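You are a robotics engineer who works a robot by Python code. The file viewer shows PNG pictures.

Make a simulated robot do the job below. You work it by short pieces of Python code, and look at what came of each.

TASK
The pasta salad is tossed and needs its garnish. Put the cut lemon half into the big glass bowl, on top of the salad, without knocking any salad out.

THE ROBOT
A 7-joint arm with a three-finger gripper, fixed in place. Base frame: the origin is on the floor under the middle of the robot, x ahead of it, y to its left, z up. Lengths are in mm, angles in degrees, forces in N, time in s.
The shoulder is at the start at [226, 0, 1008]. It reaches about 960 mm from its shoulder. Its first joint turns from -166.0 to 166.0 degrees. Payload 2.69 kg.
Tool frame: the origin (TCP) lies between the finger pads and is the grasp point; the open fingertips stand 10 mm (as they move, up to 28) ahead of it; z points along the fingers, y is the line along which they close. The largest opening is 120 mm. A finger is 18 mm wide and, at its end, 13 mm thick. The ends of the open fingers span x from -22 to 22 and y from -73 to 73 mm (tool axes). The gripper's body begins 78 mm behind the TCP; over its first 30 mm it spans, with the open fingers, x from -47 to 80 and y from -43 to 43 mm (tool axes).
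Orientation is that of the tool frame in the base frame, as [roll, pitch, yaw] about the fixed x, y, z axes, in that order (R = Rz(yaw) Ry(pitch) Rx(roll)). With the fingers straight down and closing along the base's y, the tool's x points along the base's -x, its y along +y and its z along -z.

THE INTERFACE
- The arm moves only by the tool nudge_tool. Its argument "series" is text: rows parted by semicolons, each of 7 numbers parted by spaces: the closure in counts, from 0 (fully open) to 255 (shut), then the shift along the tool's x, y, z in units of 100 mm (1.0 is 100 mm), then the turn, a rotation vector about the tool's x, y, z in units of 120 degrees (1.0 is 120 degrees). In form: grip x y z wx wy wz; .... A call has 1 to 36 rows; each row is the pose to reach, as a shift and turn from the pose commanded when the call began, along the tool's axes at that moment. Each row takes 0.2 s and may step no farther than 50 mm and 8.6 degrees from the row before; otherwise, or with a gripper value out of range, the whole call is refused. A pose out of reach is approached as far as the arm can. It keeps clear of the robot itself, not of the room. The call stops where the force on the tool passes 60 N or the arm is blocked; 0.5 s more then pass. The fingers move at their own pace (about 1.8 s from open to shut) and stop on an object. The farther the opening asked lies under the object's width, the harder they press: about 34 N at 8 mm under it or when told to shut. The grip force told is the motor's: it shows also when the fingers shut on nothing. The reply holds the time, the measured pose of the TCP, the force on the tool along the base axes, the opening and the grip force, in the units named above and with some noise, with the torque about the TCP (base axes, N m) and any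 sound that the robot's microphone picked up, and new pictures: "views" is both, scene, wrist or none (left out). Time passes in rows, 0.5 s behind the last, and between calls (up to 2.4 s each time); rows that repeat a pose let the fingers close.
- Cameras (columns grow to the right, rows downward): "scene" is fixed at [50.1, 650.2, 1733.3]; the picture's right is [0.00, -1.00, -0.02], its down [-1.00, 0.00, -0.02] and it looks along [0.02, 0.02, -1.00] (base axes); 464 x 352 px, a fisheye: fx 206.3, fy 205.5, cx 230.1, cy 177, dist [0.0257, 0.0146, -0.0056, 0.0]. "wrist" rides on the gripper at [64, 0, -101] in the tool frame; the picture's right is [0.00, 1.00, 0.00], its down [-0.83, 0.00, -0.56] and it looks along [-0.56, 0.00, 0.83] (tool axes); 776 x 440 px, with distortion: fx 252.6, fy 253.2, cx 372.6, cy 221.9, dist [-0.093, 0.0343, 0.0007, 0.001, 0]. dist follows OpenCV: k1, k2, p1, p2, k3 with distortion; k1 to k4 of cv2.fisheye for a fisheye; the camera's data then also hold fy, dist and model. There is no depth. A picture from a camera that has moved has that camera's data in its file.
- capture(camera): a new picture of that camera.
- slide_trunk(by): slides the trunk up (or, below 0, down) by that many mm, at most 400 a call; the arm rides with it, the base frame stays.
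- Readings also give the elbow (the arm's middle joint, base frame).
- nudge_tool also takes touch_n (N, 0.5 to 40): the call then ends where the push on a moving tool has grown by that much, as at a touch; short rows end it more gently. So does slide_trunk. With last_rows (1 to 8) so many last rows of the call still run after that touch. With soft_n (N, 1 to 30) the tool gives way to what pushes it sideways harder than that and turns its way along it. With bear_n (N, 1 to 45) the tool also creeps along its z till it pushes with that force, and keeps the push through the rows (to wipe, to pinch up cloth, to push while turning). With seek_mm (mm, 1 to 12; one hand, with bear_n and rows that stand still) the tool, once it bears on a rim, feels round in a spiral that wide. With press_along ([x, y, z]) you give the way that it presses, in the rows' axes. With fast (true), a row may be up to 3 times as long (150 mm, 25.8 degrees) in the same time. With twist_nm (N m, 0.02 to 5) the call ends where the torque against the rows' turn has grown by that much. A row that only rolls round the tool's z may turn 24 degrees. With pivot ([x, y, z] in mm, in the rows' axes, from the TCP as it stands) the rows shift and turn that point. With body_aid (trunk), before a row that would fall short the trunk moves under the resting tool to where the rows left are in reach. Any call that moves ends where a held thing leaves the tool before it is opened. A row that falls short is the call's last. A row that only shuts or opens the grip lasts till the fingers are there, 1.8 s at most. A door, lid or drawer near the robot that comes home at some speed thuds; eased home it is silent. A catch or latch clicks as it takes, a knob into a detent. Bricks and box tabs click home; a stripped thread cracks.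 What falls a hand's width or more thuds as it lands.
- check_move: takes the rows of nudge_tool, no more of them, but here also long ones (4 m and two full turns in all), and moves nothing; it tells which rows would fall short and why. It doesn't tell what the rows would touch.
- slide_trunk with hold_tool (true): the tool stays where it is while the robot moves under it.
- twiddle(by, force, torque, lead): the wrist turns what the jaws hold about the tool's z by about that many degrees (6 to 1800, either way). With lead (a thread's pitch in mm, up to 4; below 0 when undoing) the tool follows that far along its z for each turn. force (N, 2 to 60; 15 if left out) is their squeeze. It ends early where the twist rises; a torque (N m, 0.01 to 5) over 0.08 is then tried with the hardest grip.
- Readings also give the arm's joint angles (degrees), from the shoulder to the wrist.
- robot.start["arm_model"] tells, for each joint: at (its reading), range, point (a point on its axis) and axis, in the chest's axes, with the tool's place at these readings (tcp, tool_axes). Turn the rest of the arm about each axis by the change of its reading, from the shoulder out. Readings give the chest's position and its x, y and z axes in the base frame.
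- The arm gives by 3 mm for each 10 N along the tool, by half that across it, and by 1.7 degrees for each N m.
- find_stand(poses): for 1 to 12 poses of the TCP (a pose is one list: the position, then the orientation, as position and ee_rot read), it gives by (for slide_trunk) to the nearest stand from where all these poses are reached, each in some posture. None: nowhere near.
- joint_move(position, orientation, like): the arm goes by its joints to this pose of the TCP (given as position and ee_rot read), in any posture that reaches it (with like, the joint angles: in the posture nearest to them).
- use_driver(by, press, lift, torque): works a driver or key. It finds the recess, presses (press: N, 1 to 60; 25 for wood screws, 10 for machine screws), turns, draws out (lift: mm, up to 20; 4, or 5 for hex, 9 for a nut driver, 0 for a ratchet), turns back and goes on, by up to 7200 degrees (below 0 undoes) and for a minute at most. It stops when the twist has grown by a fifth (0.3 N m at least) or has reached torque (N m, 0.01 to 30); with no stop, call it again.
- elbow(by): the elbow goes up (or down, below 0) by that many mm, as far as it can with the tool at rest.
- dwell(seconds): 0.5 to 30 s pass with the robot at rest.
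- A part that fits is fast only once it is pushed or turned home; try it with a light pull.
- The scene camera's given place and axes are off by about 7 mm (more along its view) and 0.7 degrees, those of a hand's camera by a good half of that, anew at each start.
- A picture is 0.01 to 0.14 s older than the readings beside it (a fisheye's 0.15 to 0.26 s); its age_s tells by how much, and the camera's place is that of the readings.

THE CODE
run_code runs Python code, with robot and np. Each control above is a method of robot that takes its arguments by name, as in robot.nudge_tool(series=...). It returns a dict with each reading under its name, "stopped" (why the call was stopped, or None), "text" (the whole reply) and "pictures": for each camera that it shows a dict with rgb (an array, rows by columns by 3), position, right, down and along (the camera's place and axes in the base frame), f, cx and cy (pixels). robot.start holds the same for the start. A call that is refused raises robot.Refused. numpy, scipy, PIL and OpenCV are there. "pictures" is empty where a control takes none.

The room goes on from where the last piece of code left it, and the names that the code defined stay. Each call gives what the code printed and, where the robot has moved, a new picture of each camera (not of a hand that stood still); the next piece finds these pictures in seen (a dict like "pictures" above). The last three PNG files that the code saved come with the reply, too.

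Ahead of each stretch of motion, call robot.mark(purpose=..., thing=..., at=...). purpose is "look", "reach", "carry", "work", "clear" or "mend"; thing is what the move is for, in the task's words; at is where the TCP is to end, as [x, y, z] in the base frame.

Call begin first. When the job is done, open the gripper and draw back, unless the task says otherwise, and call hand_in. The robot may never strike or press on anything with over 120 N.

Request:
begin()

```text
The code runs in /workdir/runs/start0.
time_s: 0.0
position: [512.6, 7.5, 1102.5]
ee_rot: [180.0, 0.0, 180.0]
force: [1.0, 0.6, -0.2]
moment: [0.03, -0.04, 0.05]
finger_gap: 119.9
finger_force: 0.2
joint angles: [-69.2, 112.8, 45.4, 116.9, 45.8, 113.7, 113.1]
elbow: [365.4, 291.6, 1169.0]
trunk travel left (down, up): [-585.0, 28.0]
chest position: [125.0, -0.7, 1007.7]
chest axes: [[1.0, 0.0, 0.0], [0.0, 1.0, 0.0], [0.0, 0.0, 1.0]]
at 0 s; pictures: scene, wrist
```

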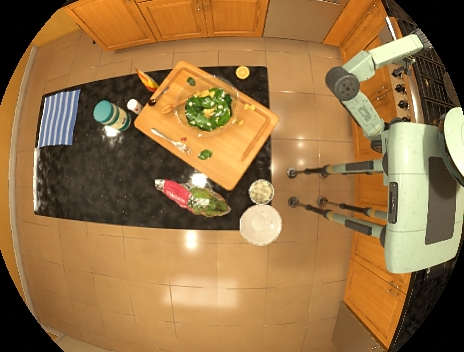

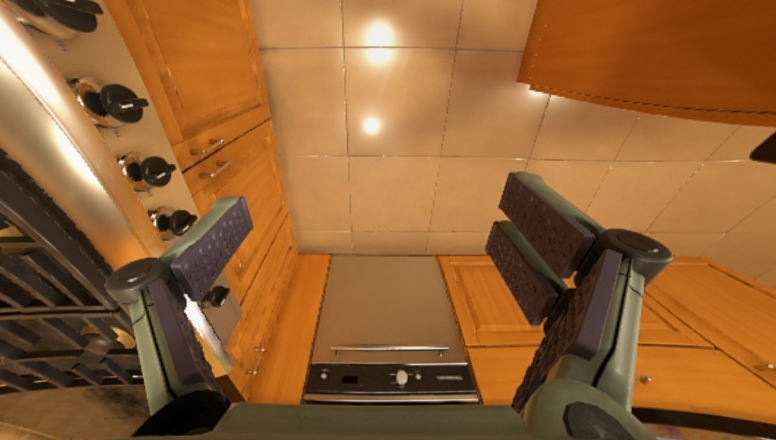

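```python
from PIL import Image
import cv2
print(robot.start.keys())
print(robot.start['arm_model'])
for k,p in robot.start['pictures'].items():
    print(k,{a:b for a,b in p.items() if a!='rgb'})
s=robot.start['pictures']['scene']
im=Image.fromarray(s['rgb'])
im.resize((464*3,352*3),Image.LANCZOS).save('s0.png')
im.crop((160,50,290,160)).resize((130*9,110*9),Image.BICUBIC).save('s1.png')
```

```text
dict_keys(['stopped', 'text', 'time_s', 'position', 'ee_rot', 'force', 'moment', 'finger_gap', 'finger_force', 'joint angles', 'elbow', 'trunk travel left (down, up)', 'chest position', 'chest axes', 'pictures', 'arm_model'])
{'at': [-69.16, 112.83, 45.38, 116.85, 45.79, 113.71, 113.12], 'range': [[-164.0, 164.0], [-66.0, 124.0], [-147.0, 147.0], [2.0, 147.0], [-164.0, 164.0], [-115.0, 115.0], [-172.0, 172.0]], 'point': [[100.0, 0.0, 100.0], [100.0, 0.0, 0.0], [135.4, 93.0, 41.9], [238.1, 292.2, 162.5], [298.8, 214.2, 231.4], [386.7, 8.0, 329.9], [386.7, 8.0, 259.9]], 'axis': [[0.0, 0.0, -1.0], [0.9346, -0.3558, 0.0], [0.3279, 0.8613, 0.388], [0.7547, 0.0082, -0.656], [0.3588, -0.8422, 0.4023], [0.9199, 0.3921, 0.0003], [0.0004, -0.0001, -1.0]], 'slides': [False, False, False, False, False, False, False], 'tcp': [386.8, 7.9, 94.5], 'tool_axes': [[-1.0, 0.0005, -0.0004], [0.0005, 1.0, -0.0001], [0.0004, -0.0001, -1.0]]}
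scene {'position': array([  50.1,  650.2, 1733.3]), 'right': array([ 0.    , -0.9998, -0.0221]), 'down': array([-9.999e-01,  4.000e-04, -1.630e-02]), 'along': array([ 0.0163,  0.0221, -0.9996]), 'f': 206.3, 'cx': 230.1, 'cy': 177.0, 'fy': 205.5, 'dist': array([ 0.0257,  0.0146, -0.0056,  0.    ]), 'model': 'fisheye', 'age_s': 0.21}
wrist {'position': array([ 448. ,    8.7, 1204.4]), 'right': array([-3.9e-03,  1.0e+00,  2.0e-04]), 'down': array([0.8309, 0.0031, 0.5565]), 'along': array([ 0.5565,  0.0023, -0.8309]), 'f': 252.6, 'cx': 372.6, 'cy': 221.9, 'fy': 253.2, 'dist': array([-0.093 ,  0.0343,  0.0007,  0.001 ,  0.    ]), 'model': 'radial', 'age_s': 0.112}
at 0 s; pictures: s0.png, s1.png
```

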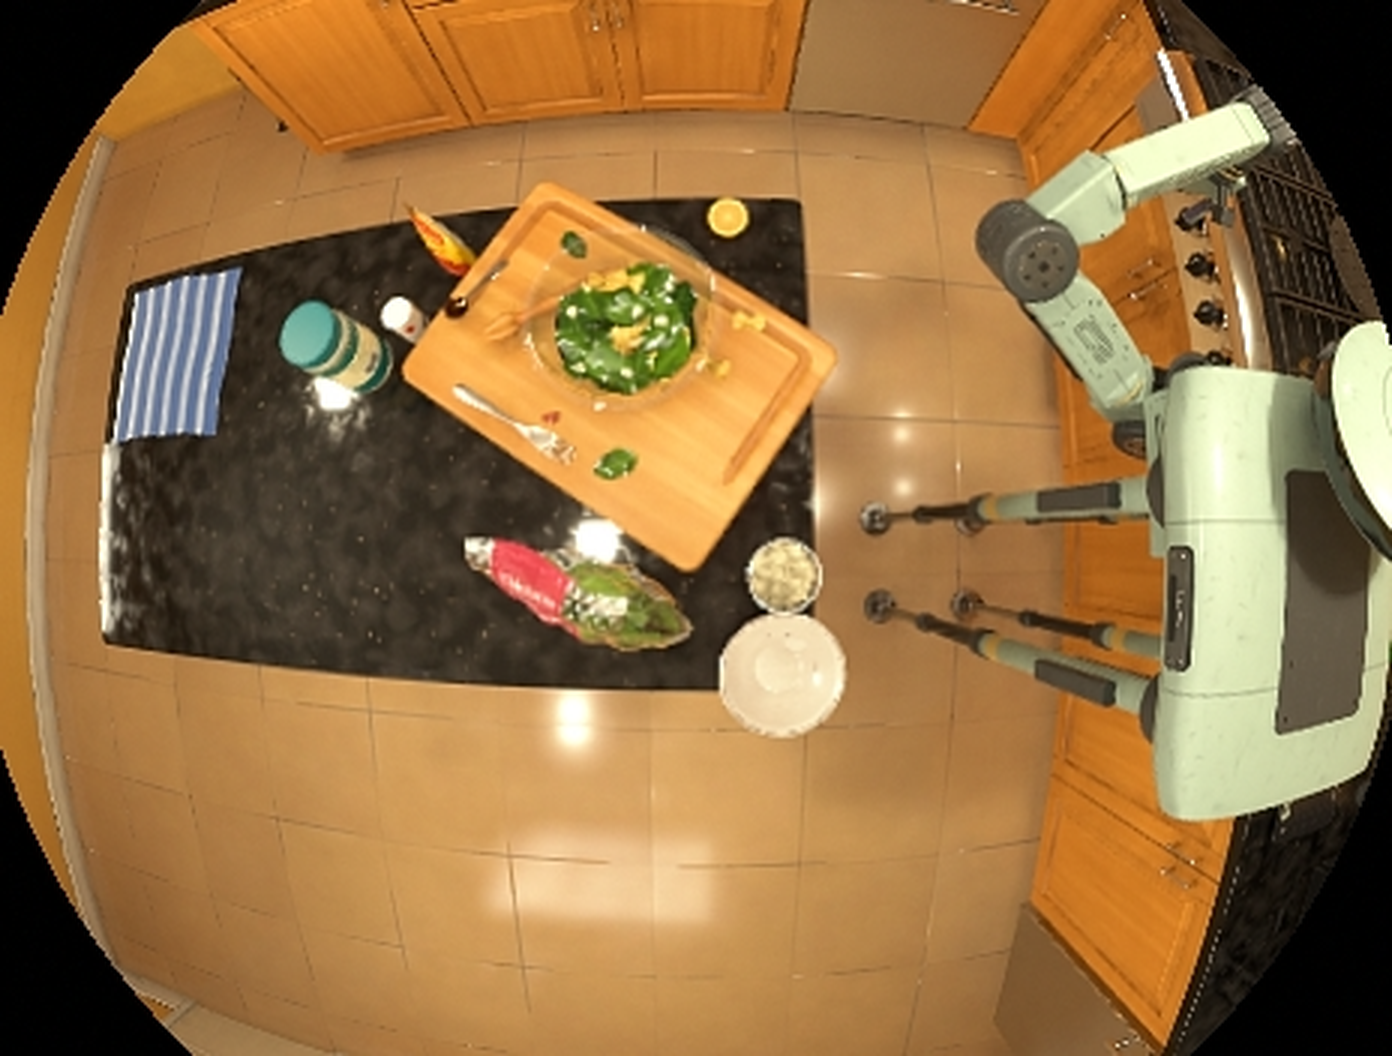

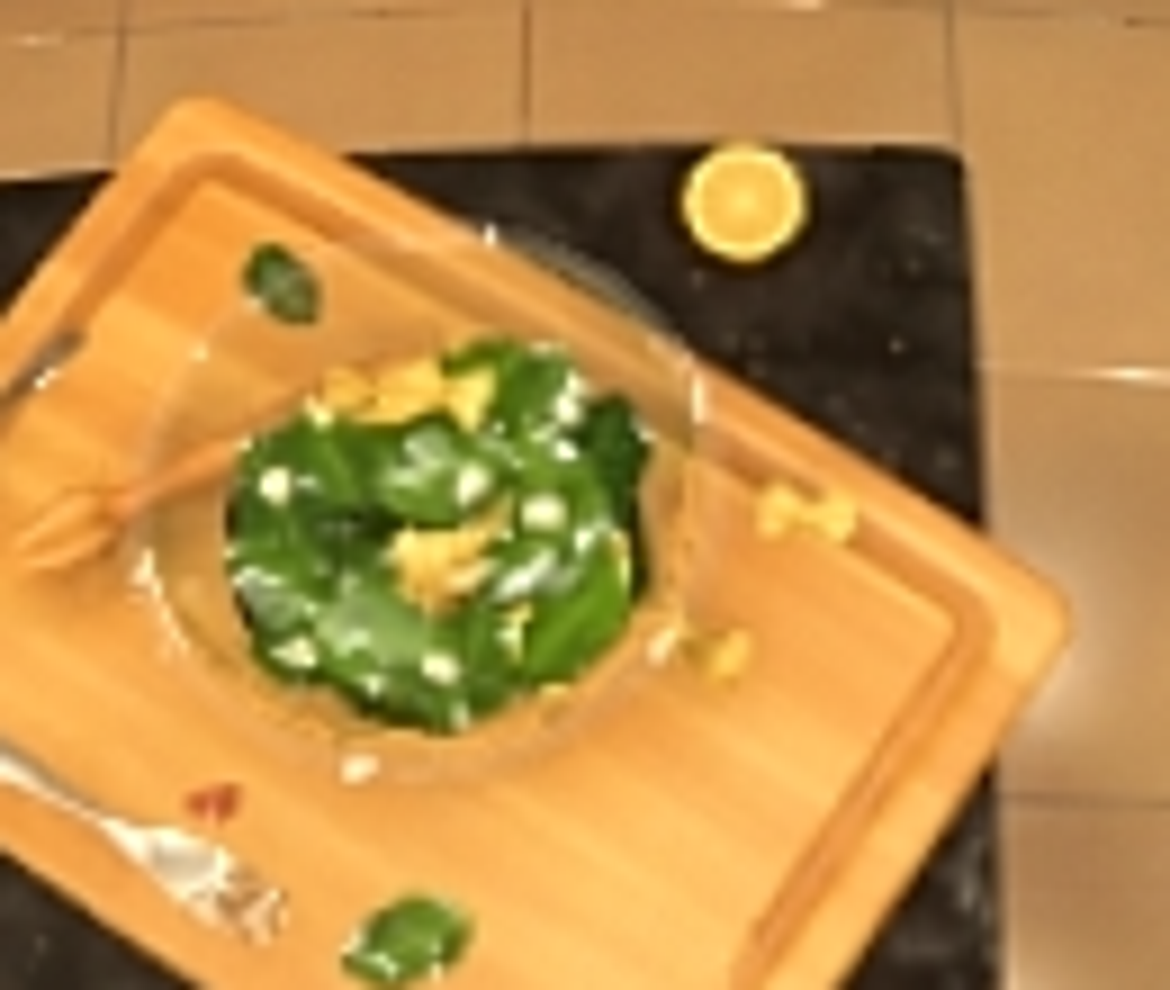

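```python
from scipy.spatial.transform import Rotation as Rot, Slerp
def Kof(p): return np.array([[p['f'],0,p['cx']],[0,p['fy'],p['cy']],[0,0,1.]])
def Rof(p): return np.array([p['right'],p['down'],p['along']]).T
def ray(p,uv):
    uv=np.array(uv,float).reshape(-1,1,2)
    if p['model']=='fisheye': n=cv2.fisheye.undistortPoints(uv,Kof(p),np.array(p['dist'],float))
    else: n=cv2.undistortPointsIter(uv,Kof(p),np.array(p['dist'],float),None,None,(3,100,1e-9))
    n=n.reshape(-1,2); d=np.c_[n,np.ones(len(n))]@Rof(p).T
    return d/np.linalg.norm(d,axis=1,keepdims=True)
def onz(p,uv,z):
    d=ray(p,uv); o=np.array(p['position']); return o+d*((z-o[2])/d[:,2:3])
def proj(p,X):
    X=(np.array(X,float).reshape(-1,3)-p['position'])@Rof(p)
    if p['model']=='fisheye': u,_=cv2.fisheye.projectPoints(X.reshape(-1,1,3),np.zeros(3),np.zeros(3),Kof(p),np.array(p['dist'],float))
    else: u,_=cv2.projectPoints(X,np.zeros(3),np.zeros(3),Kof(p),np.array(p['dist'],float))
    return u.reshape(-1,2)
np.set_printoptions(precision=1,suppress=True)
for z in (800,850,900,950,1000):
    print(z,'lemon',onz(s,[(160+744/9-.5,50+203/9-.5),(160+682/9-.5,50+203/9-.5),(160+807/9-.5,50+203/9-.5)],z).tolist(),'bowl',onz(s,[(160+430/9,50+510/9),(160+140/9,50+510/9),(160+715/9,50+510/9)],z).round().tolist())
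# average several
ims=[robot.capture(camera='scene')['pictures']['scene']['rgb'].astype(float) for i in range(6)]
avg=np.mean(ims,0).astype(np.uint8); s_avg=dict(s,rgb=avg)
def ortho(p,z,x0,x1,y0,y1,res=1.):
    xs=np.arange(x1,x0,-res); ys=np.arange(y1,y0,-res)
    Y,X=np.meshgrid(ys,xs)
    u=proj(p,np.c_[X.ravel(),Y.ravel(),np.full(X.size,z)]).reshape(*X.shape,2).astype(np.float32)
    return cv2.remap(p['rgb'],u[...,0],u[...,1],cv2.INTER_CUBIC)
Image.fromarray(ortho(s_avg,920,-300,700,200,1400)).save('o.png')
```

```text
800 lemon [[588.4393200039714, 610.8877180395268, 800.0], [588.3808041975458, 645.1029509016956, 800.0], [588.9040146049379, 576.0377660322984, 800.0000000000001]] bowl [[401.0, 777.0, 800.0], [409.0, 936.0, 800.0], [399.0, 627.0, 800.0]]
850 lemon [[559.5986835524567, 612.9938083620636, 850.0], [559.5433026333357, 645.376016855746, 850.0], [560.0384829106843, 580.0108847490937, 850.0]] bowl [[382.0, 770.0, 850.0], [389.0, 921.0, 850.0], [380.0, 628.0, 850.0]]
900 lemon [[530.7580471009421, 615.0998986846006, 900.0], [530.7058010691255, 645.6490828097964, 900.0], [531.1729512164306, 583.984003465889, 900.0]] bowl [[363.0, 763.0, 900.0], [370.0, 905.0, 900.0], [361.0, 629.0, 900.0]]
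950 lemon [[501.9174106494276, 617.2059890071374, 950.0], [501.8682995049155, 645.9221487638467, 950.0], [502.30741952217704, 587.9571221826844, 950.0]] bowl [[345.0, 757.0, 950.0], [351.0, 890.0, 950.0], [343.0, 630.0, 950.0]]
1000 lemon [[473.076774197913, 619.3120793296742, 1000.0], [473.0307979407054, 646.1952147178971, 1000.0], [473.44188782792344, 591.9302408994797, 1000.0]] bowl [[326.0, 750.0, 1000.0], [332.0, 875.0, 1000.0], [324.0, 632.0, 1000.0]]
at 0 s; pictures: o.png
```

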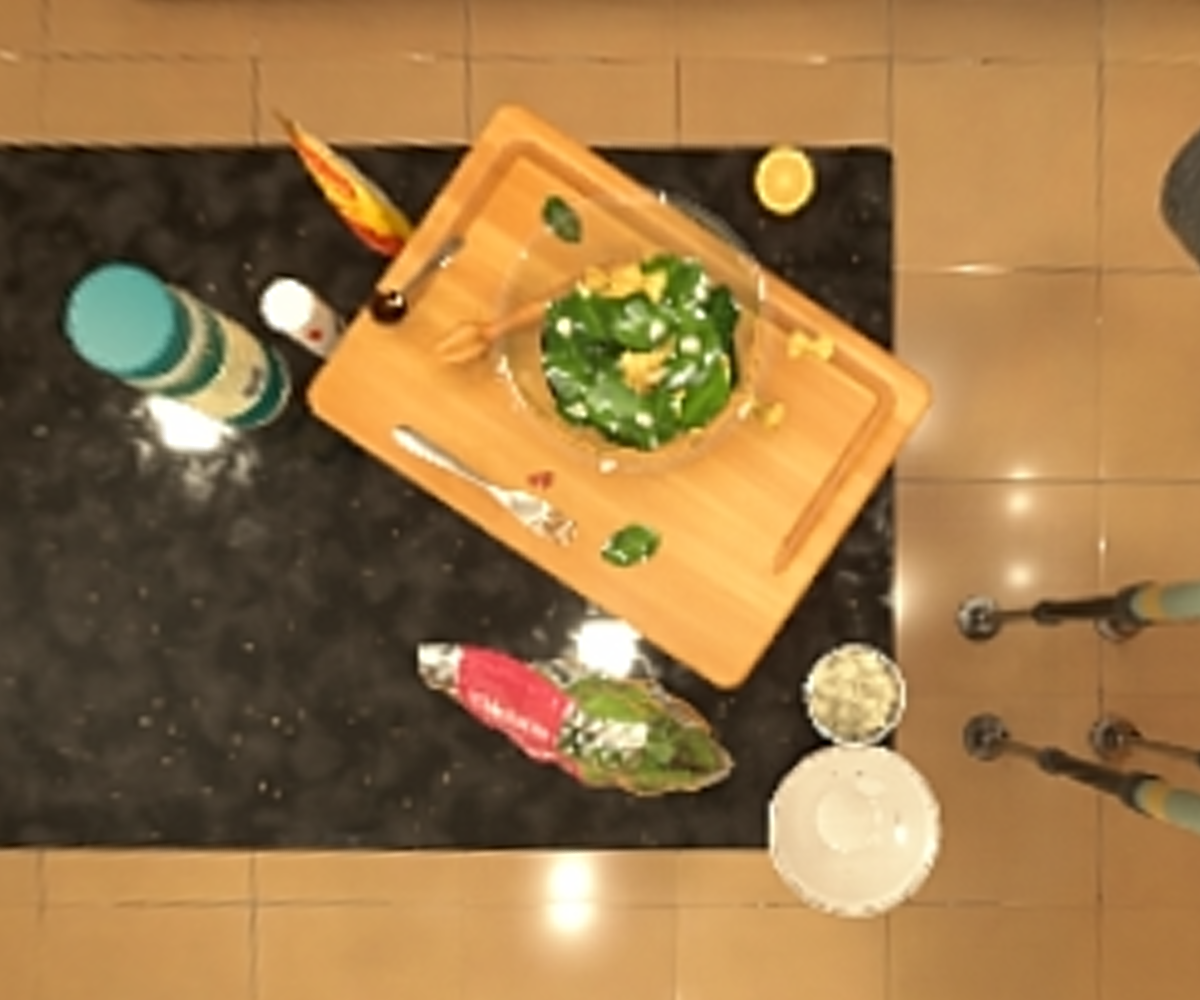

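```python
w=robot.start['pictures']['wrist']
Image.fromarray(w['rgb']).crop((696,110,776,190)).resize((800,800),Image.BICUBIC).save('w.png')
def tri(obs):
    A=np.zeros((3,3));b=np.zeros(3);L=[]
    for p,uv in obs:
        d=ray(p,uv)[0];o=np.array(p['position']);M=np.eye(3)-np.outer(d,d);A+=M;b+=M@o;L.append((M,o))
    X=np.linalg.solve(A,b);return X,[round(float(np.linalg.norm(M@(X-o))),1) for M,o in L]
for uv in [(750,156),(753,159),(760,160),(765,160)]:
    print(tri([(s,(160+960/9-.5,50+153/9-.5)),(w,uv)]))
print(onz(w,[(517,82)],0))
```

```text
(array([560.4, 504.1, 891.2]), [7.5, 7.5])
(array([561.4, 504.7, 893.7]), [5.3, 5.3])
(array([560.5, 505.4, 897.6]), [4.0, 4.0])
(array([559.4, 505.9, 900. ]), [3.6, 3.6])
[[522.7 635.    0. ]]
at 0 s; pictures: w.png
```

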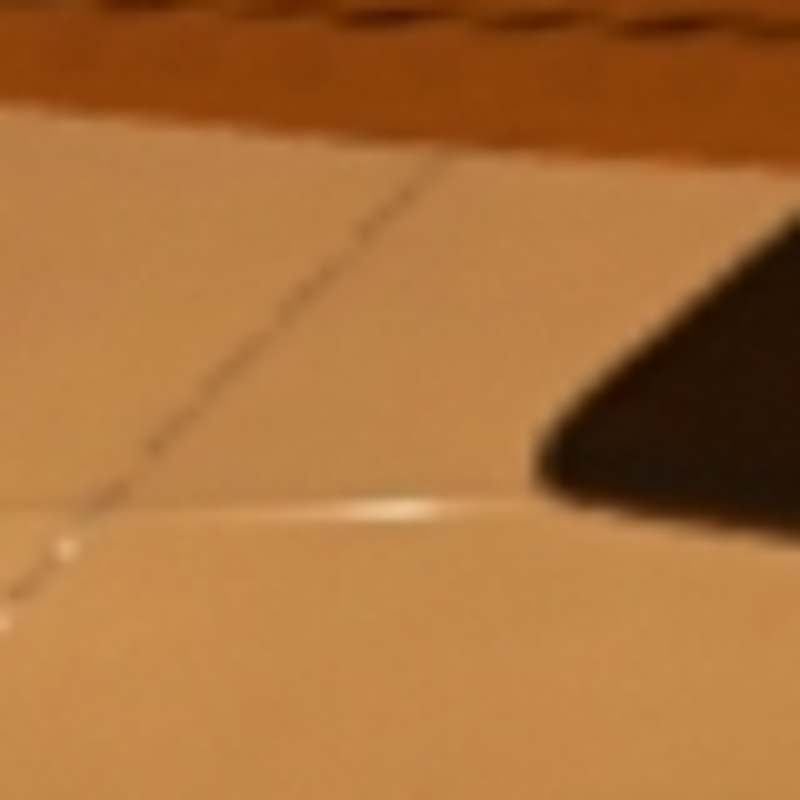

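```python
def Rt(yaw,tilt=0,az=None):
    # fingers down, tool x at 'yaw'; then lean the fingers by tilt toward azimuth az
    if az is None: az=yaw
    R0=Rot.from_euler('xyz',[180,0,yaw],degrees=True)
    a=np.radians(az); ax=np.array([np.sin(a),-np.cos(a),0])
    return Rot.from_rotvec(ax*np.radians(tilt))*R0
def rows(p0,R0,poses,grips):
    out=[]
    if np.isscalar(grips): grips=[grips]*len(poses)
    for (p,R),g in zip(poses,grips):
        d=R0.inv().apply(np.array(p)-p0)/100; w_=np.degrees((R0.inv()*R).as_rotvec())/120
        out.append(f"{int(round(g))} "+" ".join(f"{v:.5f}" for v in [*d,*w_]))
    return "; ".join(out)
def pose(r): return np.array(r['position'],float),Rot.from_euler('xyz',r['ee_rot'],degrees=True)
def ease(n,a=0.25):
    t=np.linspace(0,1,1001); v=np.minimum(1,np.minimum(t,1-t)/a); c=np.cumsum(v); c/=c[-1]
    return np.interp(np.arange(1,n+1)/n,t,c)
p0,R0=pose(robot.start)
print(Rt(66,20).as_matrix().round(2).tolist())
A=np.array([510,420,1110.])
P1=[(p0+(A-p0)*u,Rt(180+125*u,10*u,60)) for u in ease(20,.2)]
print(robot.check_move(series=rows(p0,R0,P1,0))['text'])
for yaw,tilt,az in [(-30,10,66),(20,20,20),(45,20,45),(66,20,66)]:
    R=Rt(yaw,tilt,az); L=np.array([505,617,940.]); z=R.apply([0,0,1])
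    P=P1[3::4]+[(L-100*z,R),(L,R),(L+[-20,-20,150],R),([330,740,1100],Rt(70,28)),([325,745,1030],Rt(75,25))]
    print(yaw,robot.check_move(series=rows(p0,R0,P,0))['text'])
```

```text
[[0.38, 0.91, 0.14], [0.86, -0.41, 0.31], [0.34, 0.0, -0.94]]
would fall short: row 7, 8, 9, 10, 11, 12, 13, 14, 15, 16, 17, 18, 19, 20 (row 7: the arm would meet the robot's body; short by 22.0 mm and 7.0 degrees; another posture of the arm reaches the last pose; with body_aid the robot looks for a place from which the rows are in reach)
-30 would fall short: row 2, 3, 4, 5, 9, 10 (row 2: the arm would meet the robot's body; short by 46.0 mm and 14.0 degrees; another posture of the arm reaches the last pose; with body_aid the robot looks for a place from which the rows are in reach)
20 would fall short: row 2, 3, 4, 5, 6 (row 2: the arm would meet the robot's body; short by 46.0 mm and 14.0 degrees; another posture of the arm reaches the last pose; with body_aid the robot looks for a place from which the rows are in reach)
45 would fall short: row 2, 3, 4, 5, 6, 7, 8, 9, 10 (row 2: the arm would meet the robot's body; short by 46.0 mm and 14.0 degrees; another posture of the arm reaches the last pose; with body_aid the robot looks for a place from which the rows are in reach)
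66 would fall short: row 2, 3, 4, 5, 6, 7, 8, 9, 10 (row 2: the arm would meet the robot's body; short by 46.0 mm and 14.0 degrees; another posture of the arm reaches the last pose; with body_aid the robot looks for a place from which the rows are in reach)
at 0 s; pictures: scene, wrist
```

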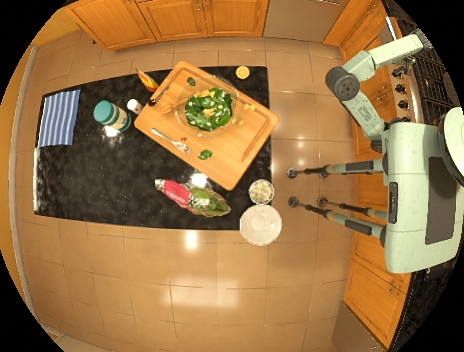

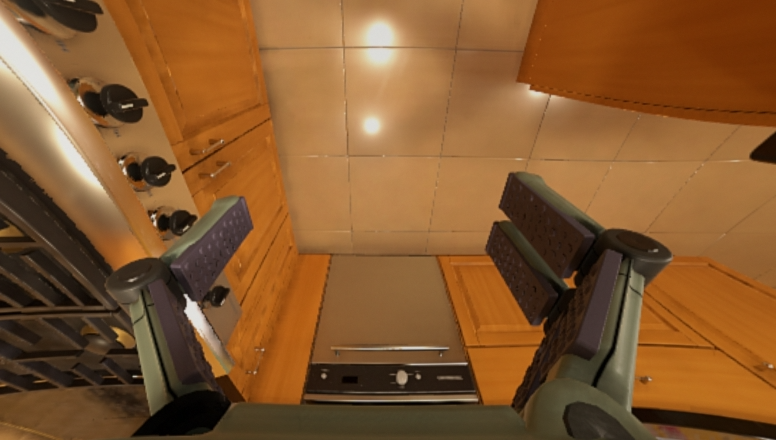

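```python
am=robot.start['arm_model']
def fk(q,chest=np.array(robot.start['chest position'])):
    R=Rot.identity();t=np.zeros(3);pts=[]
    for i in range(7):
        p=np.array(am['point'][i]);pts.append(R.apply(p)+t+chest)
        Ri=Rot.from_rotvec(np.array(am['axis'][i])*np.radians(q[i]-am['at'][i]))
        t=t+R.apply(p-Ri.apply(p));R=R*Ri
    return R.apply(am['tcp'])+t+chest,R*Rot.from_matrix(np.array(am['tool_axes']).T),np.array(pts)
def bez(P,u):
    P=[np.array(p,float) for p in P]
    while len(P)>1: P=[a*(1-u)+b*u for a,b in zip(P,P[1:])]
    return P[0]
for A,C in [([560,430,1100],[700,150,1100]),([600,420,1090],[750,100,1090]),([600,420,1090],[620,200,1090]),([620,450,1080],[800,100,1080])]:
    P1=[(bez([p0,C,A],u),Rt(180+125*u,10*u,50)) for u in ease(20,.2)]
    print(A,C,robot.check_move(series=rows(p0,R0,P1,0))['text'])
```

```text
[560, 430, 1100] [700, 150, 1100] every row is in reach
[600, 420, 1090] [750, 100, 1090] every row is in reach
[600, 420, 1090] [620, 200, 1090] every row is in reach
[620, 450, 1080] [800, 100, 1080] every row is in reach
at 0 s; pictures: scene, wrist
```

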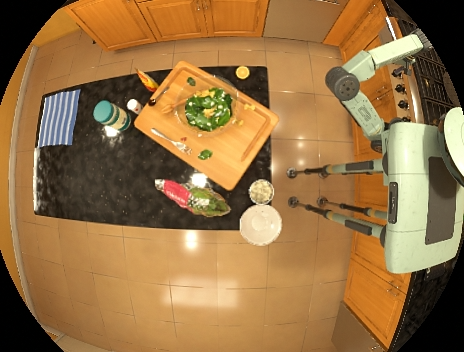

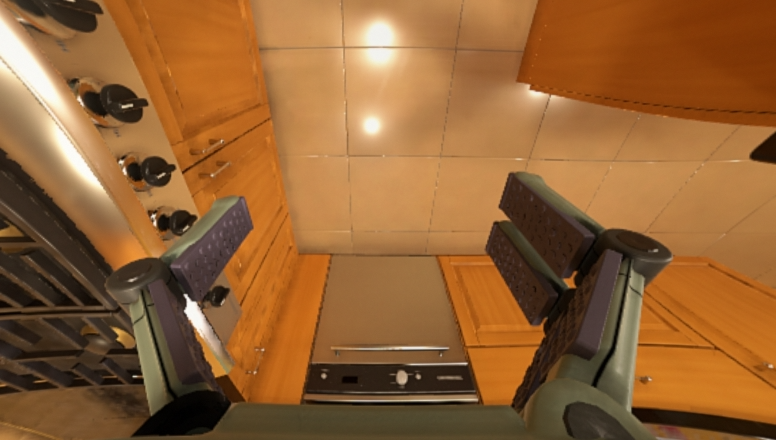

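```python
for A,C in [([560,500,1080],[680,200,1100]),([570,520,1060],[680,200,1100])]:
  P1=[(bez([p0,C,A],u),Rt(180+140*u,12*u,55)) for u in ease(22,.2)]
  print(A,C,robot.check_move(series=rows(p0,R0,P1,0))['text'])
  for yaw,tilt,az in [(-30,10,66),(0,15,30),(20,20,20),(45,20,45),(66,20,66)]:
    R=Rt(yaw,tilt,az); L=np.array([505,617,940.]); z=R.apply([0,0,1])
    P=P1+[(L-80*z,R),(L,R),(L+[-10,-20,150],Rt(yaw+10,22,55)),([330,735,1090],Rt(70,27)),([325,745,1030],Rt(75,25))]
    print(yaw,robot.check_move(series=rows(p0,R0,P,0))['text'])
```

```text
[560, 500, 1080] [680, 200, 1100] every row is in reach
-30 would fall short: row 26, 27 (row 26: joint 7 at its end (1 is at the shoulder); short by 140.0 mm and 176.0 degrees; another posture of the arm reaches the last pose; with body_aid the robot looks for a place from which the rows are in reach)
0 would fall short: row 23 (row 23: joint 7 at its end (1 is at the shoulder); short by 96.0 mm and 214.0 degrees; another posture of the arm reaches the last pose; with body_aid the robot looks for a place from which the rows are in reach)
20 would fall short: row 23 (row 23: joint 7 at its end (1 is at the shoulder); short by 96.0 mm and 192.0 degrees; another posture of the arm reaches the last pose; with body_aid the robot looks for a place from which the rows are in reach)
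45 would fall short: row 23, 24, 25, 26, 27 (row 23: joint 7 at its end (1 is at the shoulder); short by 85.0 mm and 169.0 degrees; another posture of the arm reaches the last pose; with body_aid the robot looks for a place from which the rows are in reach)
66 would fall short: row 23, 24, 25, 26, 27 (row 23: joint 6, 7 at its end (1 is at the shoulder); short by 77.0 mm and 149.0 degrees; another posture of the arm reaches the last pose; with body_aid the robot looks for a place from which the rows are in reach)
[570, 520, 1060] [680, 200, 1100] every row is in reach
-30 would fall short: row 26, 27 (row 26: joint 7 at its end (1 is at the shoulder); short by 140.0 mm and 176.0 degrees; another posture of the arm reaches the last pose; with body_aid the robot looks for a place from which the rows are in reach)
0 would fall short: row 23 (row 23: joint 7 at its end (1 is at the shoulder); short by 86.0 mm and 216.0 degrees; another posture of the arm reaches the last pose; with body_aid the robot looks for a place from which the rows are in reach)
20 would fall short: row 23 (row 23: joint 7 at its end (1 is at the shoulder); short by 85.0 mm and 194.0 degrees; another posture of the arm reaches the last pose; with body_aid the robot looks for a place from which the rows are in reach)
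45 would fall short: row 23, 24, 25, 26, 27 (row 23: joint 7 at its end (1 is at the shoulder); short by 77.0 mm and 171.0 degrees; another posture of the arm reaches the last pose; with body_aid the robot looks for a place from which the rows are in reach)
66 would fall short: row 23, 24, 25, 26, 27 (row 23: joint 7 at its end (1 is at the shoulder); short by 68.0 mm and 151.0 degrees; another posture of the arm reaches the last pose; with body_aid the robot looks for a place from which the rows are in reach)
at 0 s; pictures: scene, wrist
```

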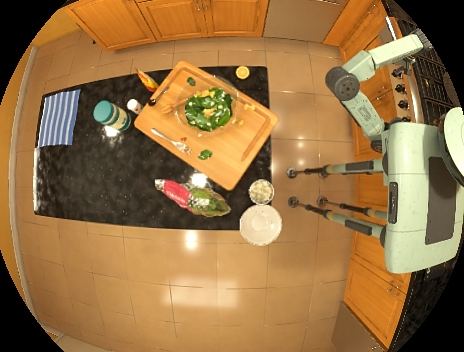

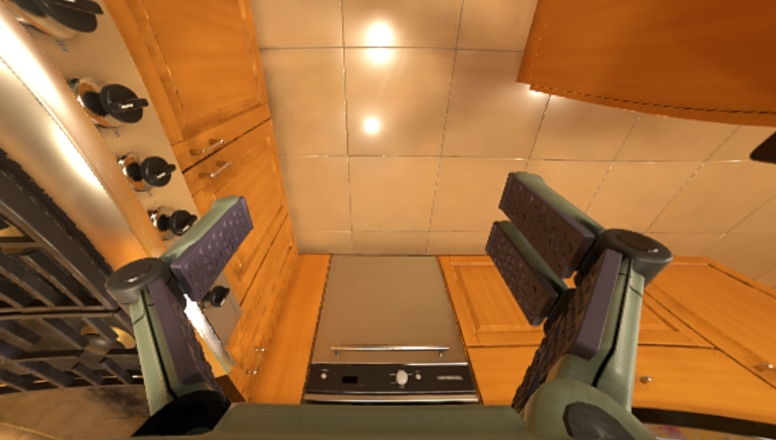

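```python
def rows(p0,R0,poses,grips):
    out=[];prev=np.zeros(3)
    if np.isscalar(grips): grips=[grips]*len(poses)
    for (p,R),g in zip(poses,grips):
        d=R0.inv().apply(np.array(p)-p0)/100; v=np.degrees((R0.inv()*R).as_rotvec())
        n=np.linalg.norm(v)
        if n>1:
            v2=v*(n-360)/n
            if np.linalg.norm(v2-prev)<np.linalg.norm(v-prev): v=v2
        prev=v
        out.append(f"{int(round(g))} "+" ".join(f"{x:.5f}" for x in [*d,*(v/120)]))
    return "; ".join(out)
for A,C in [([560,500,1080],[680,200,1100])]:
  P1=[(bez([p0,C,A],u),Rt(180+140*u,12*u,55)) for u in ease(22,.2)]
  for yaw,tilt,az in [(-30,10,66),(0,15,30),(20,20,20),(45,20,45),(66,20,66)]:
    R=Rt(yaw,tilt,az); L=np.array([505,617,940.]); z=R.apply([0,0,1])
    P=P1+[(L-80*z,R),(L,R),(L+[-10,-20,150],Rt(yaw+10,22,55)),([330,735,1090],Rt(70,27)),([325,745,1030],Rt(75,25))]
    print(yaw,robot.check_move(series=rows(p0,R0,P,0))['text'])
```

```text
-30 every row is in reach
0 every row is in reach
20 every row is in reach
45 every row is in reach
66 every row is in reach
at 0 s; pictures: scene, wrist
```

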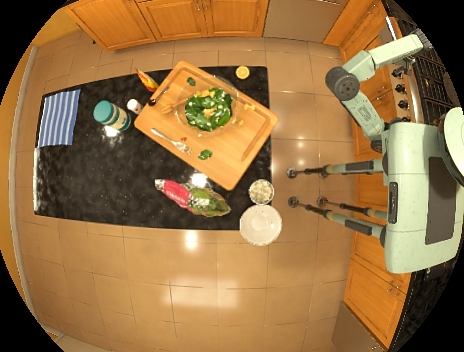

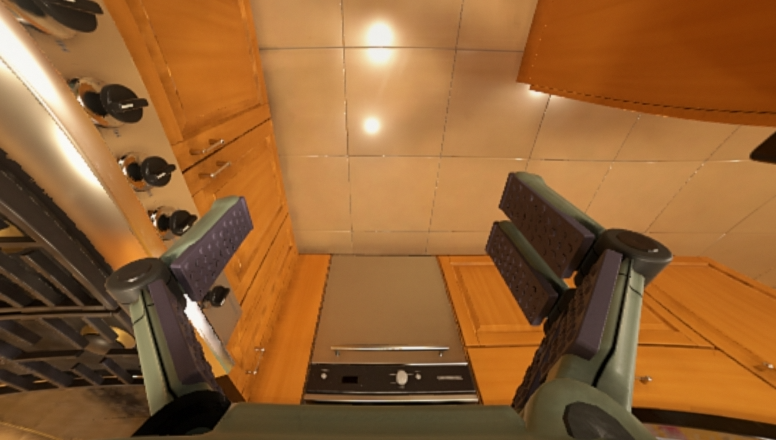

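```python
A=np.array([555,505,1075.]);C=[680,200,1100]
P1=[(bez([p0,C,A],u),Rt(180+140*u,12*u,55)) for u in ease(22,.2)]
ser=rows(p0,R0,P1,0)
c=robot.check_move(series=ser)['text'];print(c)
if c.startswith('every row'):
    robot.mark(purpose='reach',thing='cut lemon half',at=A.tolist())
    r=robot.nudge_tool(series=ser,views='both');print(r['text'])
    cmd=P1[-1]
    w1=robot.capture(camera='wrist')['pictures']['wrist']
    Image.fromarray(w1['rgb']).resize((1552,880),Image.BICUBIC).save('w1.png')
```

```text
every row is in reach
time_s: 4.9
position: [554.8, 505.5, 1073.3]
ee_rot: [-168.1, 0.9, -39.8]
force: [-0.2, 0.1, 0.5]
moment: [0.0, 0.02, -0.01]
finger_gap: 119.9
finger_force: 0.0
joint angles: [-94.8, 109.9, 69.2, 70.5, 84.1, 105.7, 60.1]
elbow: [230.5, 336.4, 1144.5]
joints allow a turn about the tool's z of: [110.0, -120.0]
trunk travel left (down, up): [-585.0, 28.0]
chest position: [125.0, -0.6, 1008.1]
chest axes: [[1.0, 0.0, 0.0], [0.0, 1.0, -0.0001], [0.0, 0.0001, 1.0]]
at 5 s; pictures: scene, wrist, w1.png
```

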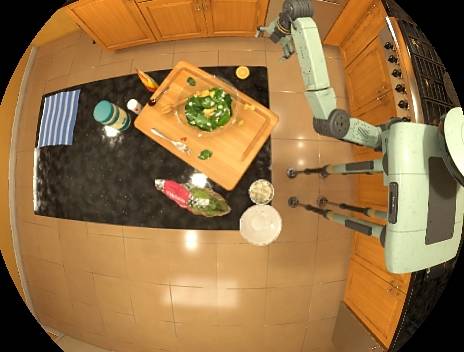

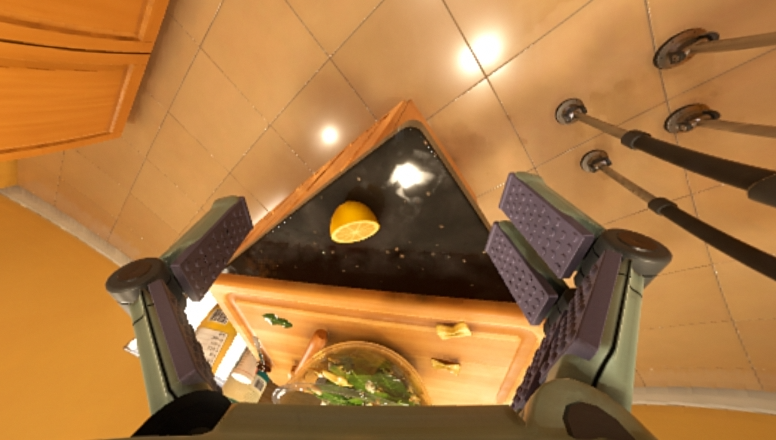

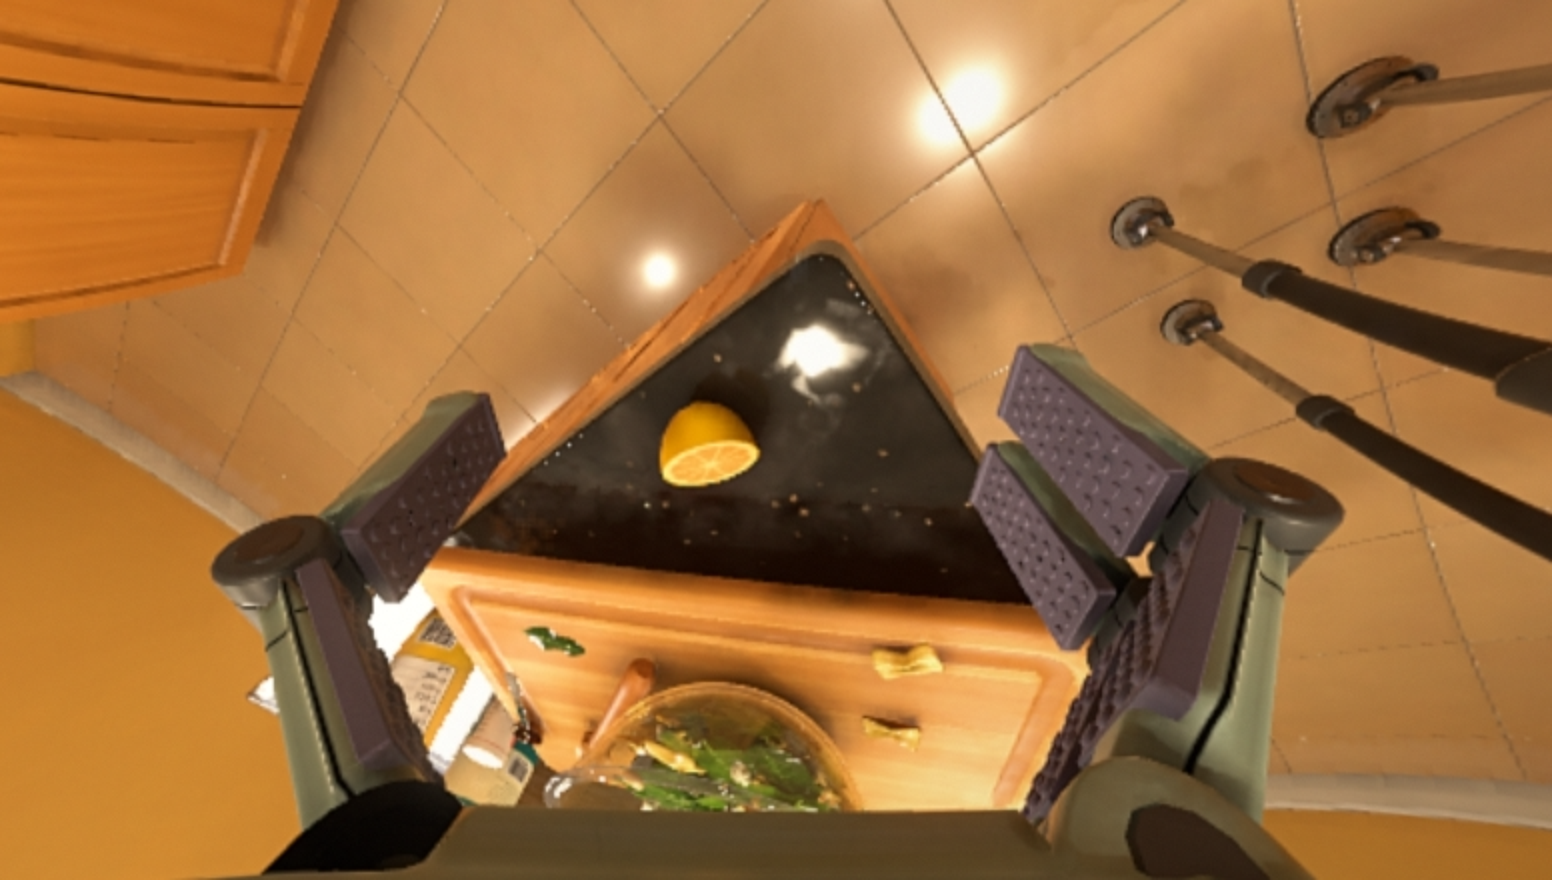

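```python
def cap(cam,n=5):
    ps=[robot.capture(camera=cam)['pictures'][cam] for i in range(n)]
    return dict(ps[-1],rgb=np.mean([p['rgb'].astype(float) for p in ps],0).astype(np.uint8))
w1=cap('wrist')
print({a:b for a,b in w1.items() if a!='rgb'})
def S9(x,y): return (160+x/9-.5,50+y/9-.5)
def S3(x,y): return (x/3-.5,y/3-.5)
def W2(x,y): return (x/2-.5,y/2-.5)
for n,a,b in [('lemon',S9(744,203),W2(711,463)),('corner',S9(958,154),W2(822,254)),('pasta1',S9(806,513),W2(908,661)),('pasta2',S9(716,655),W2(892,732)),('leaf',S9(282,284),W2(555,641)),('foot1',S3(875,518),W2(1142,222)),('foot2',S3(880,606),W2(1190,322))]:
    print(n,tri([(s,a),(w1,b)]))
Image.fromarray(w1['rgb']).crop((315,185,395,255)).resize((960,840),Image.BICUBIC).save('a.png')
Image.fromarray(w1['rgb']).crop((240,300,480,415)).resize((1440,690),Image.BICUBIC).save('b.png')
Image.fromarray(s_avg['rgb']).crop((155,60,255,145)).resize((1200,1020),Image.LANCZOS).save('c.png')
```

```text
{'position': array([ 593.2,  447.8, 1171.5]), 'right': array([-0.6, -0.8, -0.2]), 'down': array([-0.7,  0.4,  0.6]), 'along': array([-0.3,  0.5, -0.8]), 'f': 252.6, 'cx': 372.6, 'cy': 221.9, 'fy': 253.2, 'dist': array([-0.1,  0. ,  0. ,  0. ,  0. ]), 'model': 'radial', 'age_s': 0.097}
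lemon (array([502.6, 615.4, 945.8]), [2.2, 2.2])
corner (array([556. , 505.2, 908.3]), [3.8, 3.8])
pasta1 (array([331.6, 589.5, 975.9]), [5.3, 5.3])
pasta2 (array([267.2, 632.6, 982.8]), [0.8, 0.8])
leaf (array([449.9, 824.5, 976. ]), [1.5, 1.5])
foot1 (array([118.3, 158.5,  33.1]), [14.3, 14.3])
foot2 (array([-130.6,  145.7,   35. ]), [12.0, 12.0])
at 5 s; pictures: a.png, b.png, c.png
```

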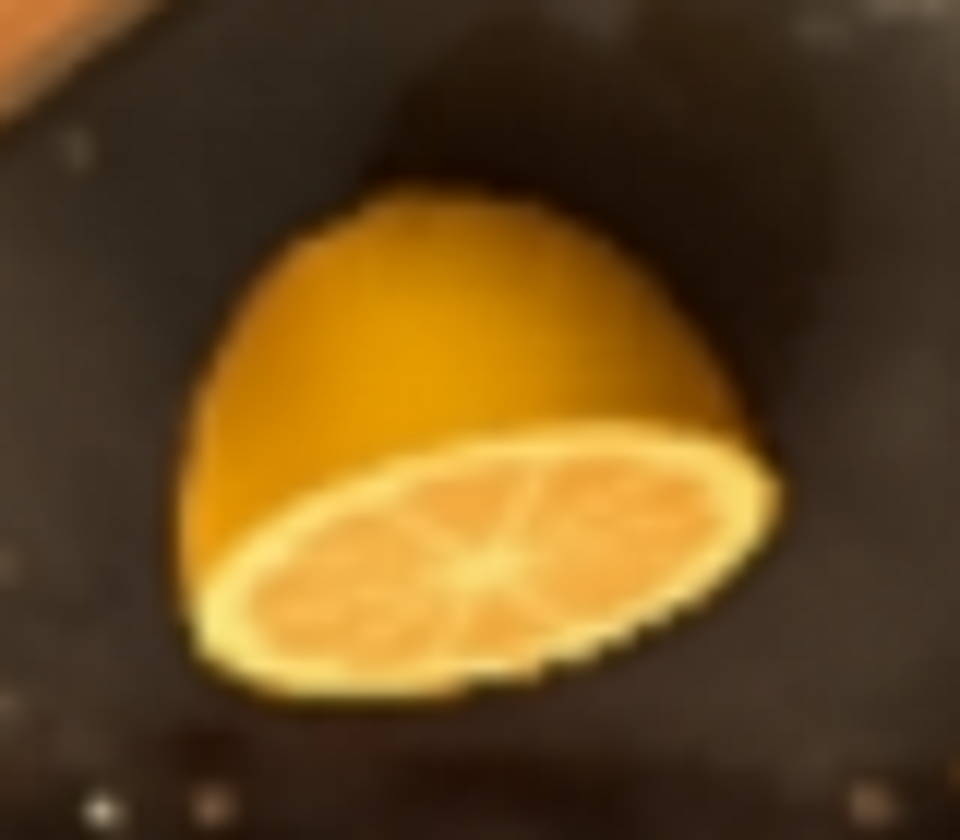

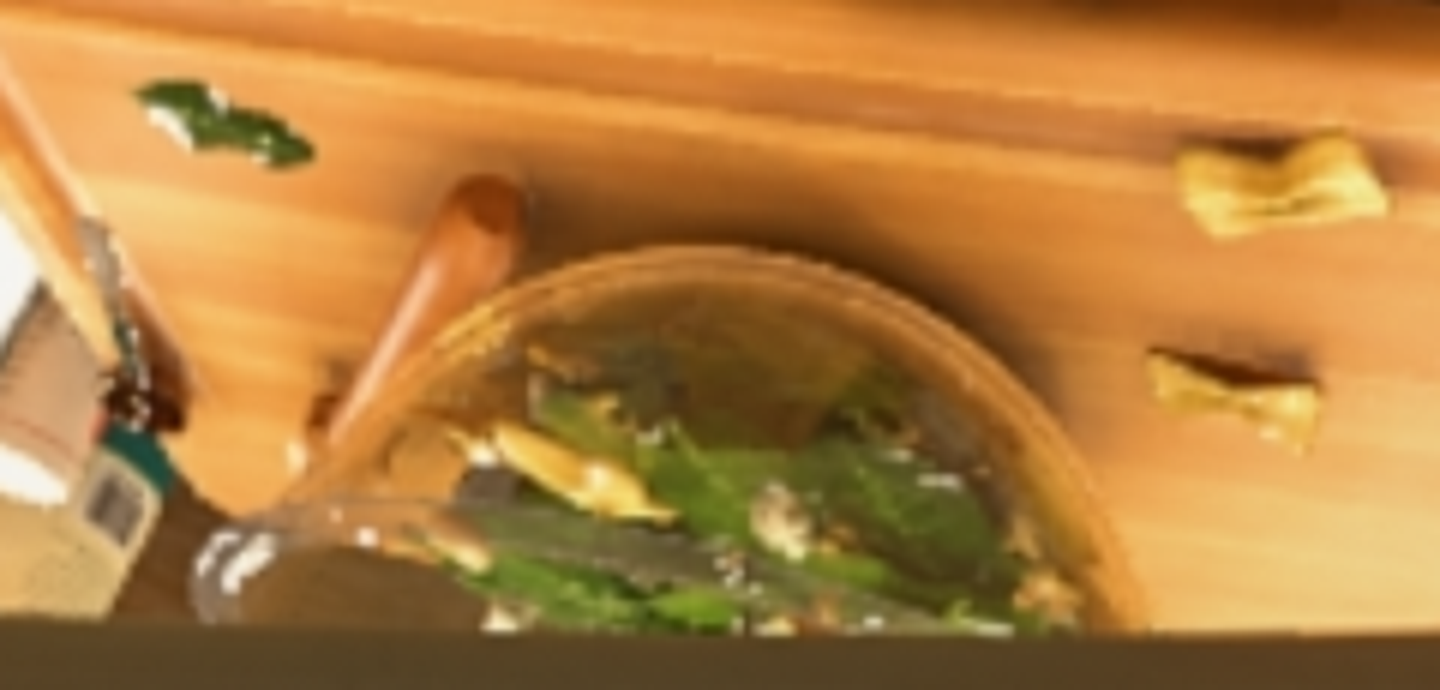

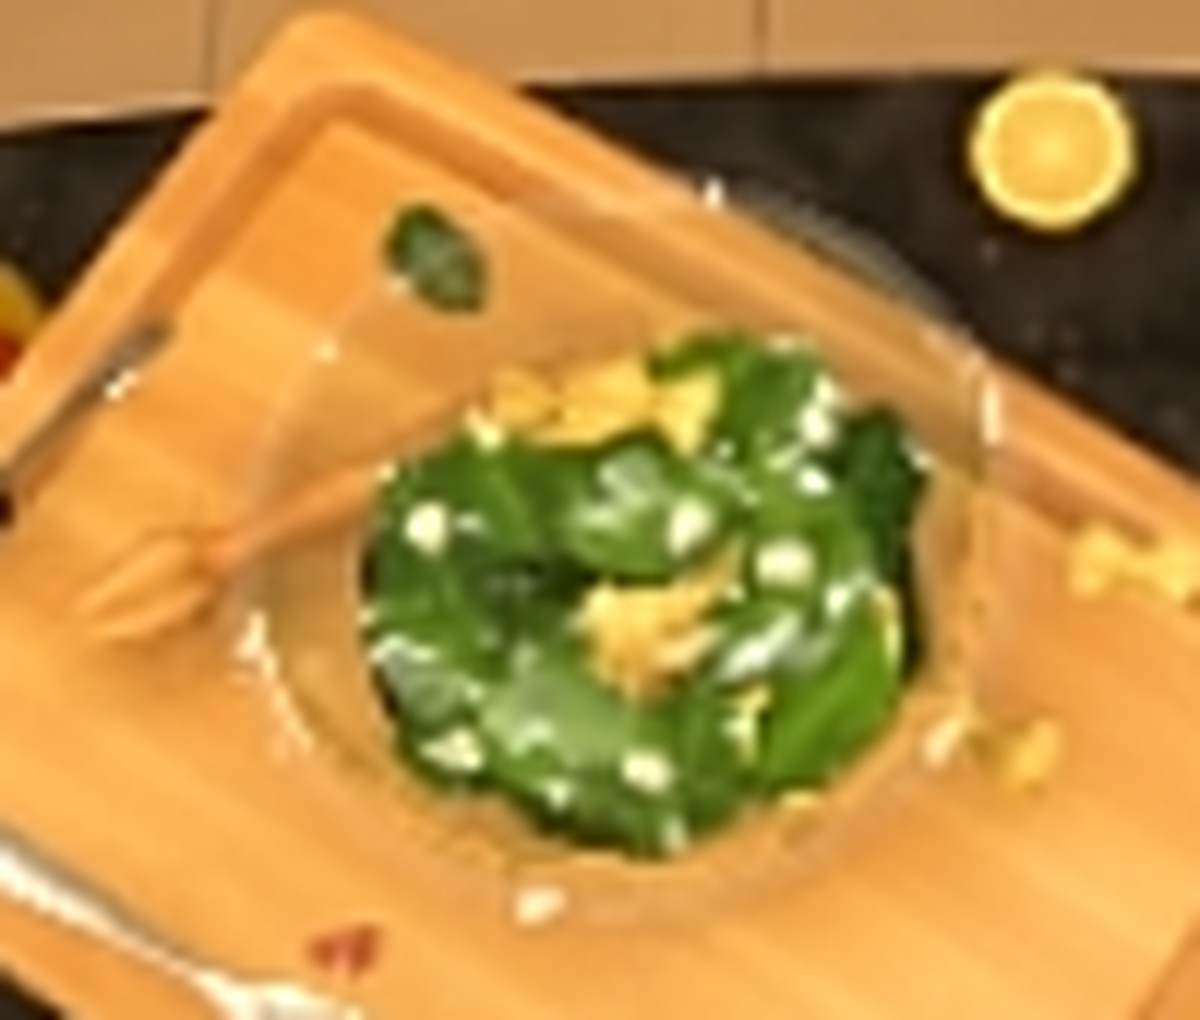

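```python
from scipy.optimize import least_squares
def crop(x0,y0,k): return lambda pts:[(x0+x/k-.5,y0+y/k-.5) for x,y in pts]
Aa=crop(315,185,12);Bb=crop(240,300,6);Cc=crop(155,60,12)
lw=Aa([(195,620),(215,565),(280,510),(380,462),(480,435),(600,422),(700,432),(760,460),(780,495),(750,555),(680,608),(580,652),(460,688),(350,697),(260,688),(210,660)])
ls=Cc([(972,150),(995,94),(1052,70),(1112,95),(1135,150),(1112,204),(1052,229),(995,205)])
def nrm(a,b): n=np.array([a,b,1.]);return n/np.linalg.norm(n)
def circ_res(c,n,r,obs):
    out=[]
    for p,uv in obs:
        d=ray(p,uv);o=p['position'];X=o+d*(((c-o)@n)/(d@n))[:,None]
        out+=list(np.linalg.norm(X-c,axis=1)-r)
    return out
f=least_squares(lambda x:circ_res(x[:3],nrm(x[3],x[4]),x[5],[(w1,lw)])+circ_res(x[:3]+x[6:9],nrm(x[3],x[4]),x[5],[(s,ls)])+list(x[6:9]*.3),[502,615,946,-.5,0,29,0,0,0])
print(f.x,nrm(*f.x[3:5]).round(3).tolist(),np.std(f.fun))
rs=Cc([(720,178),(850,232),(950,320),(1005,430),(1022,560),(985,710),(880,840),(760,905),(620,928),(480,900),(300,765),(235,630),(232,520),(285,370),(400,250),(560,185)])
rw=Bb([(195,590),(215,535),(290,505),(400,497),(550,510),(700,540),(850,585),(960,622)])
f2=least_squares(lambda x:circ_res(x[:3],nrm(0,0),x[3],[(w1,rw),(s,rs)]),[300,740,1080,110]);print(f2.x,f2.fun)
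for n,a,b in [('pastaA',Cc([(590,405)]),Bb([(575,475)])),('feta',Cc([(818,420)]),Bb([(780,520)])),('feta2',Cc([(428,528)]),Bb([(505,620)])),('boardcorner',Cc([(330,90)]),[W2(455,592)])]:
    print(n,tri([(s,a[0]),(w1,b[0])]))
```

```text
[501.2 612.9 947.3  -0.8  -0.   28.7   2.    3.7   0.7] [-0.636, -0.02, 0.771] 0.37250720706668033
[ 311.   745.8 1067.1  116. ] [ 2.3 -1.2 -2.9 -2.6 -0.9  0.7  1.6  4.2  2.1 -0.9 -1.9 -3.1 -2.4  0.4
  2.2  2.   0.8 -1.7 -3.2 -0.8  0.   1.7  2.5  1.3]
pastaA (array([ 362. ,  756.8, 1032.2]), [7.0, 7.0])
feta (array([ 353.7,  690.1, 1043.4]), [2.3, 2.3])
feta2 (array([ 323.5,  807.1, 1044.3]), [0.6, 0.6])
boardcorner (array([526.5, 869.1, 971. ]), [0.4, 0.4])
at 5 s; pictures: none, as the robot has not moved
```

```python
Lc=f.x[:3].copy();Ln=nrm(*f.x[3:5]);Lr=f.x[5]
def lemon_pts(c,n,r,h):
    a=np.cross(n,[0,1,0]);a/=np.linalg.norm(a);b=np.cross(n,a)
    T,Ph=np.meshgrid(np.linspace(0,2*np.pi,72),np.linspace(0,np.pi/2,20));T=T.ravel()[:,None];Ph=Ph.ravel()[:,None]
    return c+r*np.cos(Ph)*(np.cos(T)*a+np.sin(T)*b)-h*np.sin(Ph)*n
sil=Aa([(180,500),(200,390),(245,290),(310,232),(400,188),(470,192),(560,210),(640,265),(710,350),(745,420)])
for h in (30,34,36,38,40,44):
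    H=cv2.convexHull(proj(w1,lemon_pts(Lc,Ln,Lr,h)).astype(np.float32))
    print(h,np.array([cv2.pointPolygonTest(H,p,True) for p in sil]),lemon_pts(Lc,Ln,Lr,h)[:,2].min().round(1))
print('board edge',onz(s,Cc([(520,90),(800,245),(1100,420)]),970))
Bc=f2.x[:3].copy();Br=f2.x[3]
pc,Rc=cmd
Rg=Rt(0,10,10);zg=Rg.apply([0,0,1]);G=Lc+[2,0,0]-8*zg
for yaw in (-90,-70,-50,0,70):
    P=[(G-70*zg,Rt(0,11,25)),(G,Rg),(G+[-5,0,70],Rt(0,13,40)),(G+[-30,10,170],Rt(yaw*.3,25,62)),([312,738,1130],Rt(yaw,31,83)),([312,738,1075],Rt(yaw,29,83))]
    print(yaw,robot.check_move(series=rows(pc,Rc,P,0))['text'])
```

```text
30 [-1.  -2.7 -5.1 -5.9 -6.8 -5.7 -4.9 -3.  -1.  -0. ] 917.8
34 [-0.6 -1.5 -3.1 -3.5 -4.1 -3.2 -2.9 -1.7 -0.5  0.1] 915.4
36 [-0.4 -1.  -2.1 -2.2 -2.8 -1.9 -1.9 -1.1 -0.3  0.2] 914.1
38 [-0.3 -0.6 -1.2 -1.  -1.4 -0.7 -1.  -0.6 -0.1  0.2] 912.8
40 [-0.2 -0.1 -0.4  0.2 -0.1  0.6 -0.1 -0.1  0.   0.3] 911.5
44 [0.  0.6 1.2 2.4 2.6 2.9 1.5 0.7 0.3 0.3] 908.8
board edge [[520.9 801.  970. ]
 [453.9 702.9 970. ]
 [387.4 604.  970. ]]
-90 every row is in reach
-70 every row is in reach
-50 every row is in reach
0 every row is in reach
70 every row is in reach
at 5 s; pictures: scene, wrist
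```

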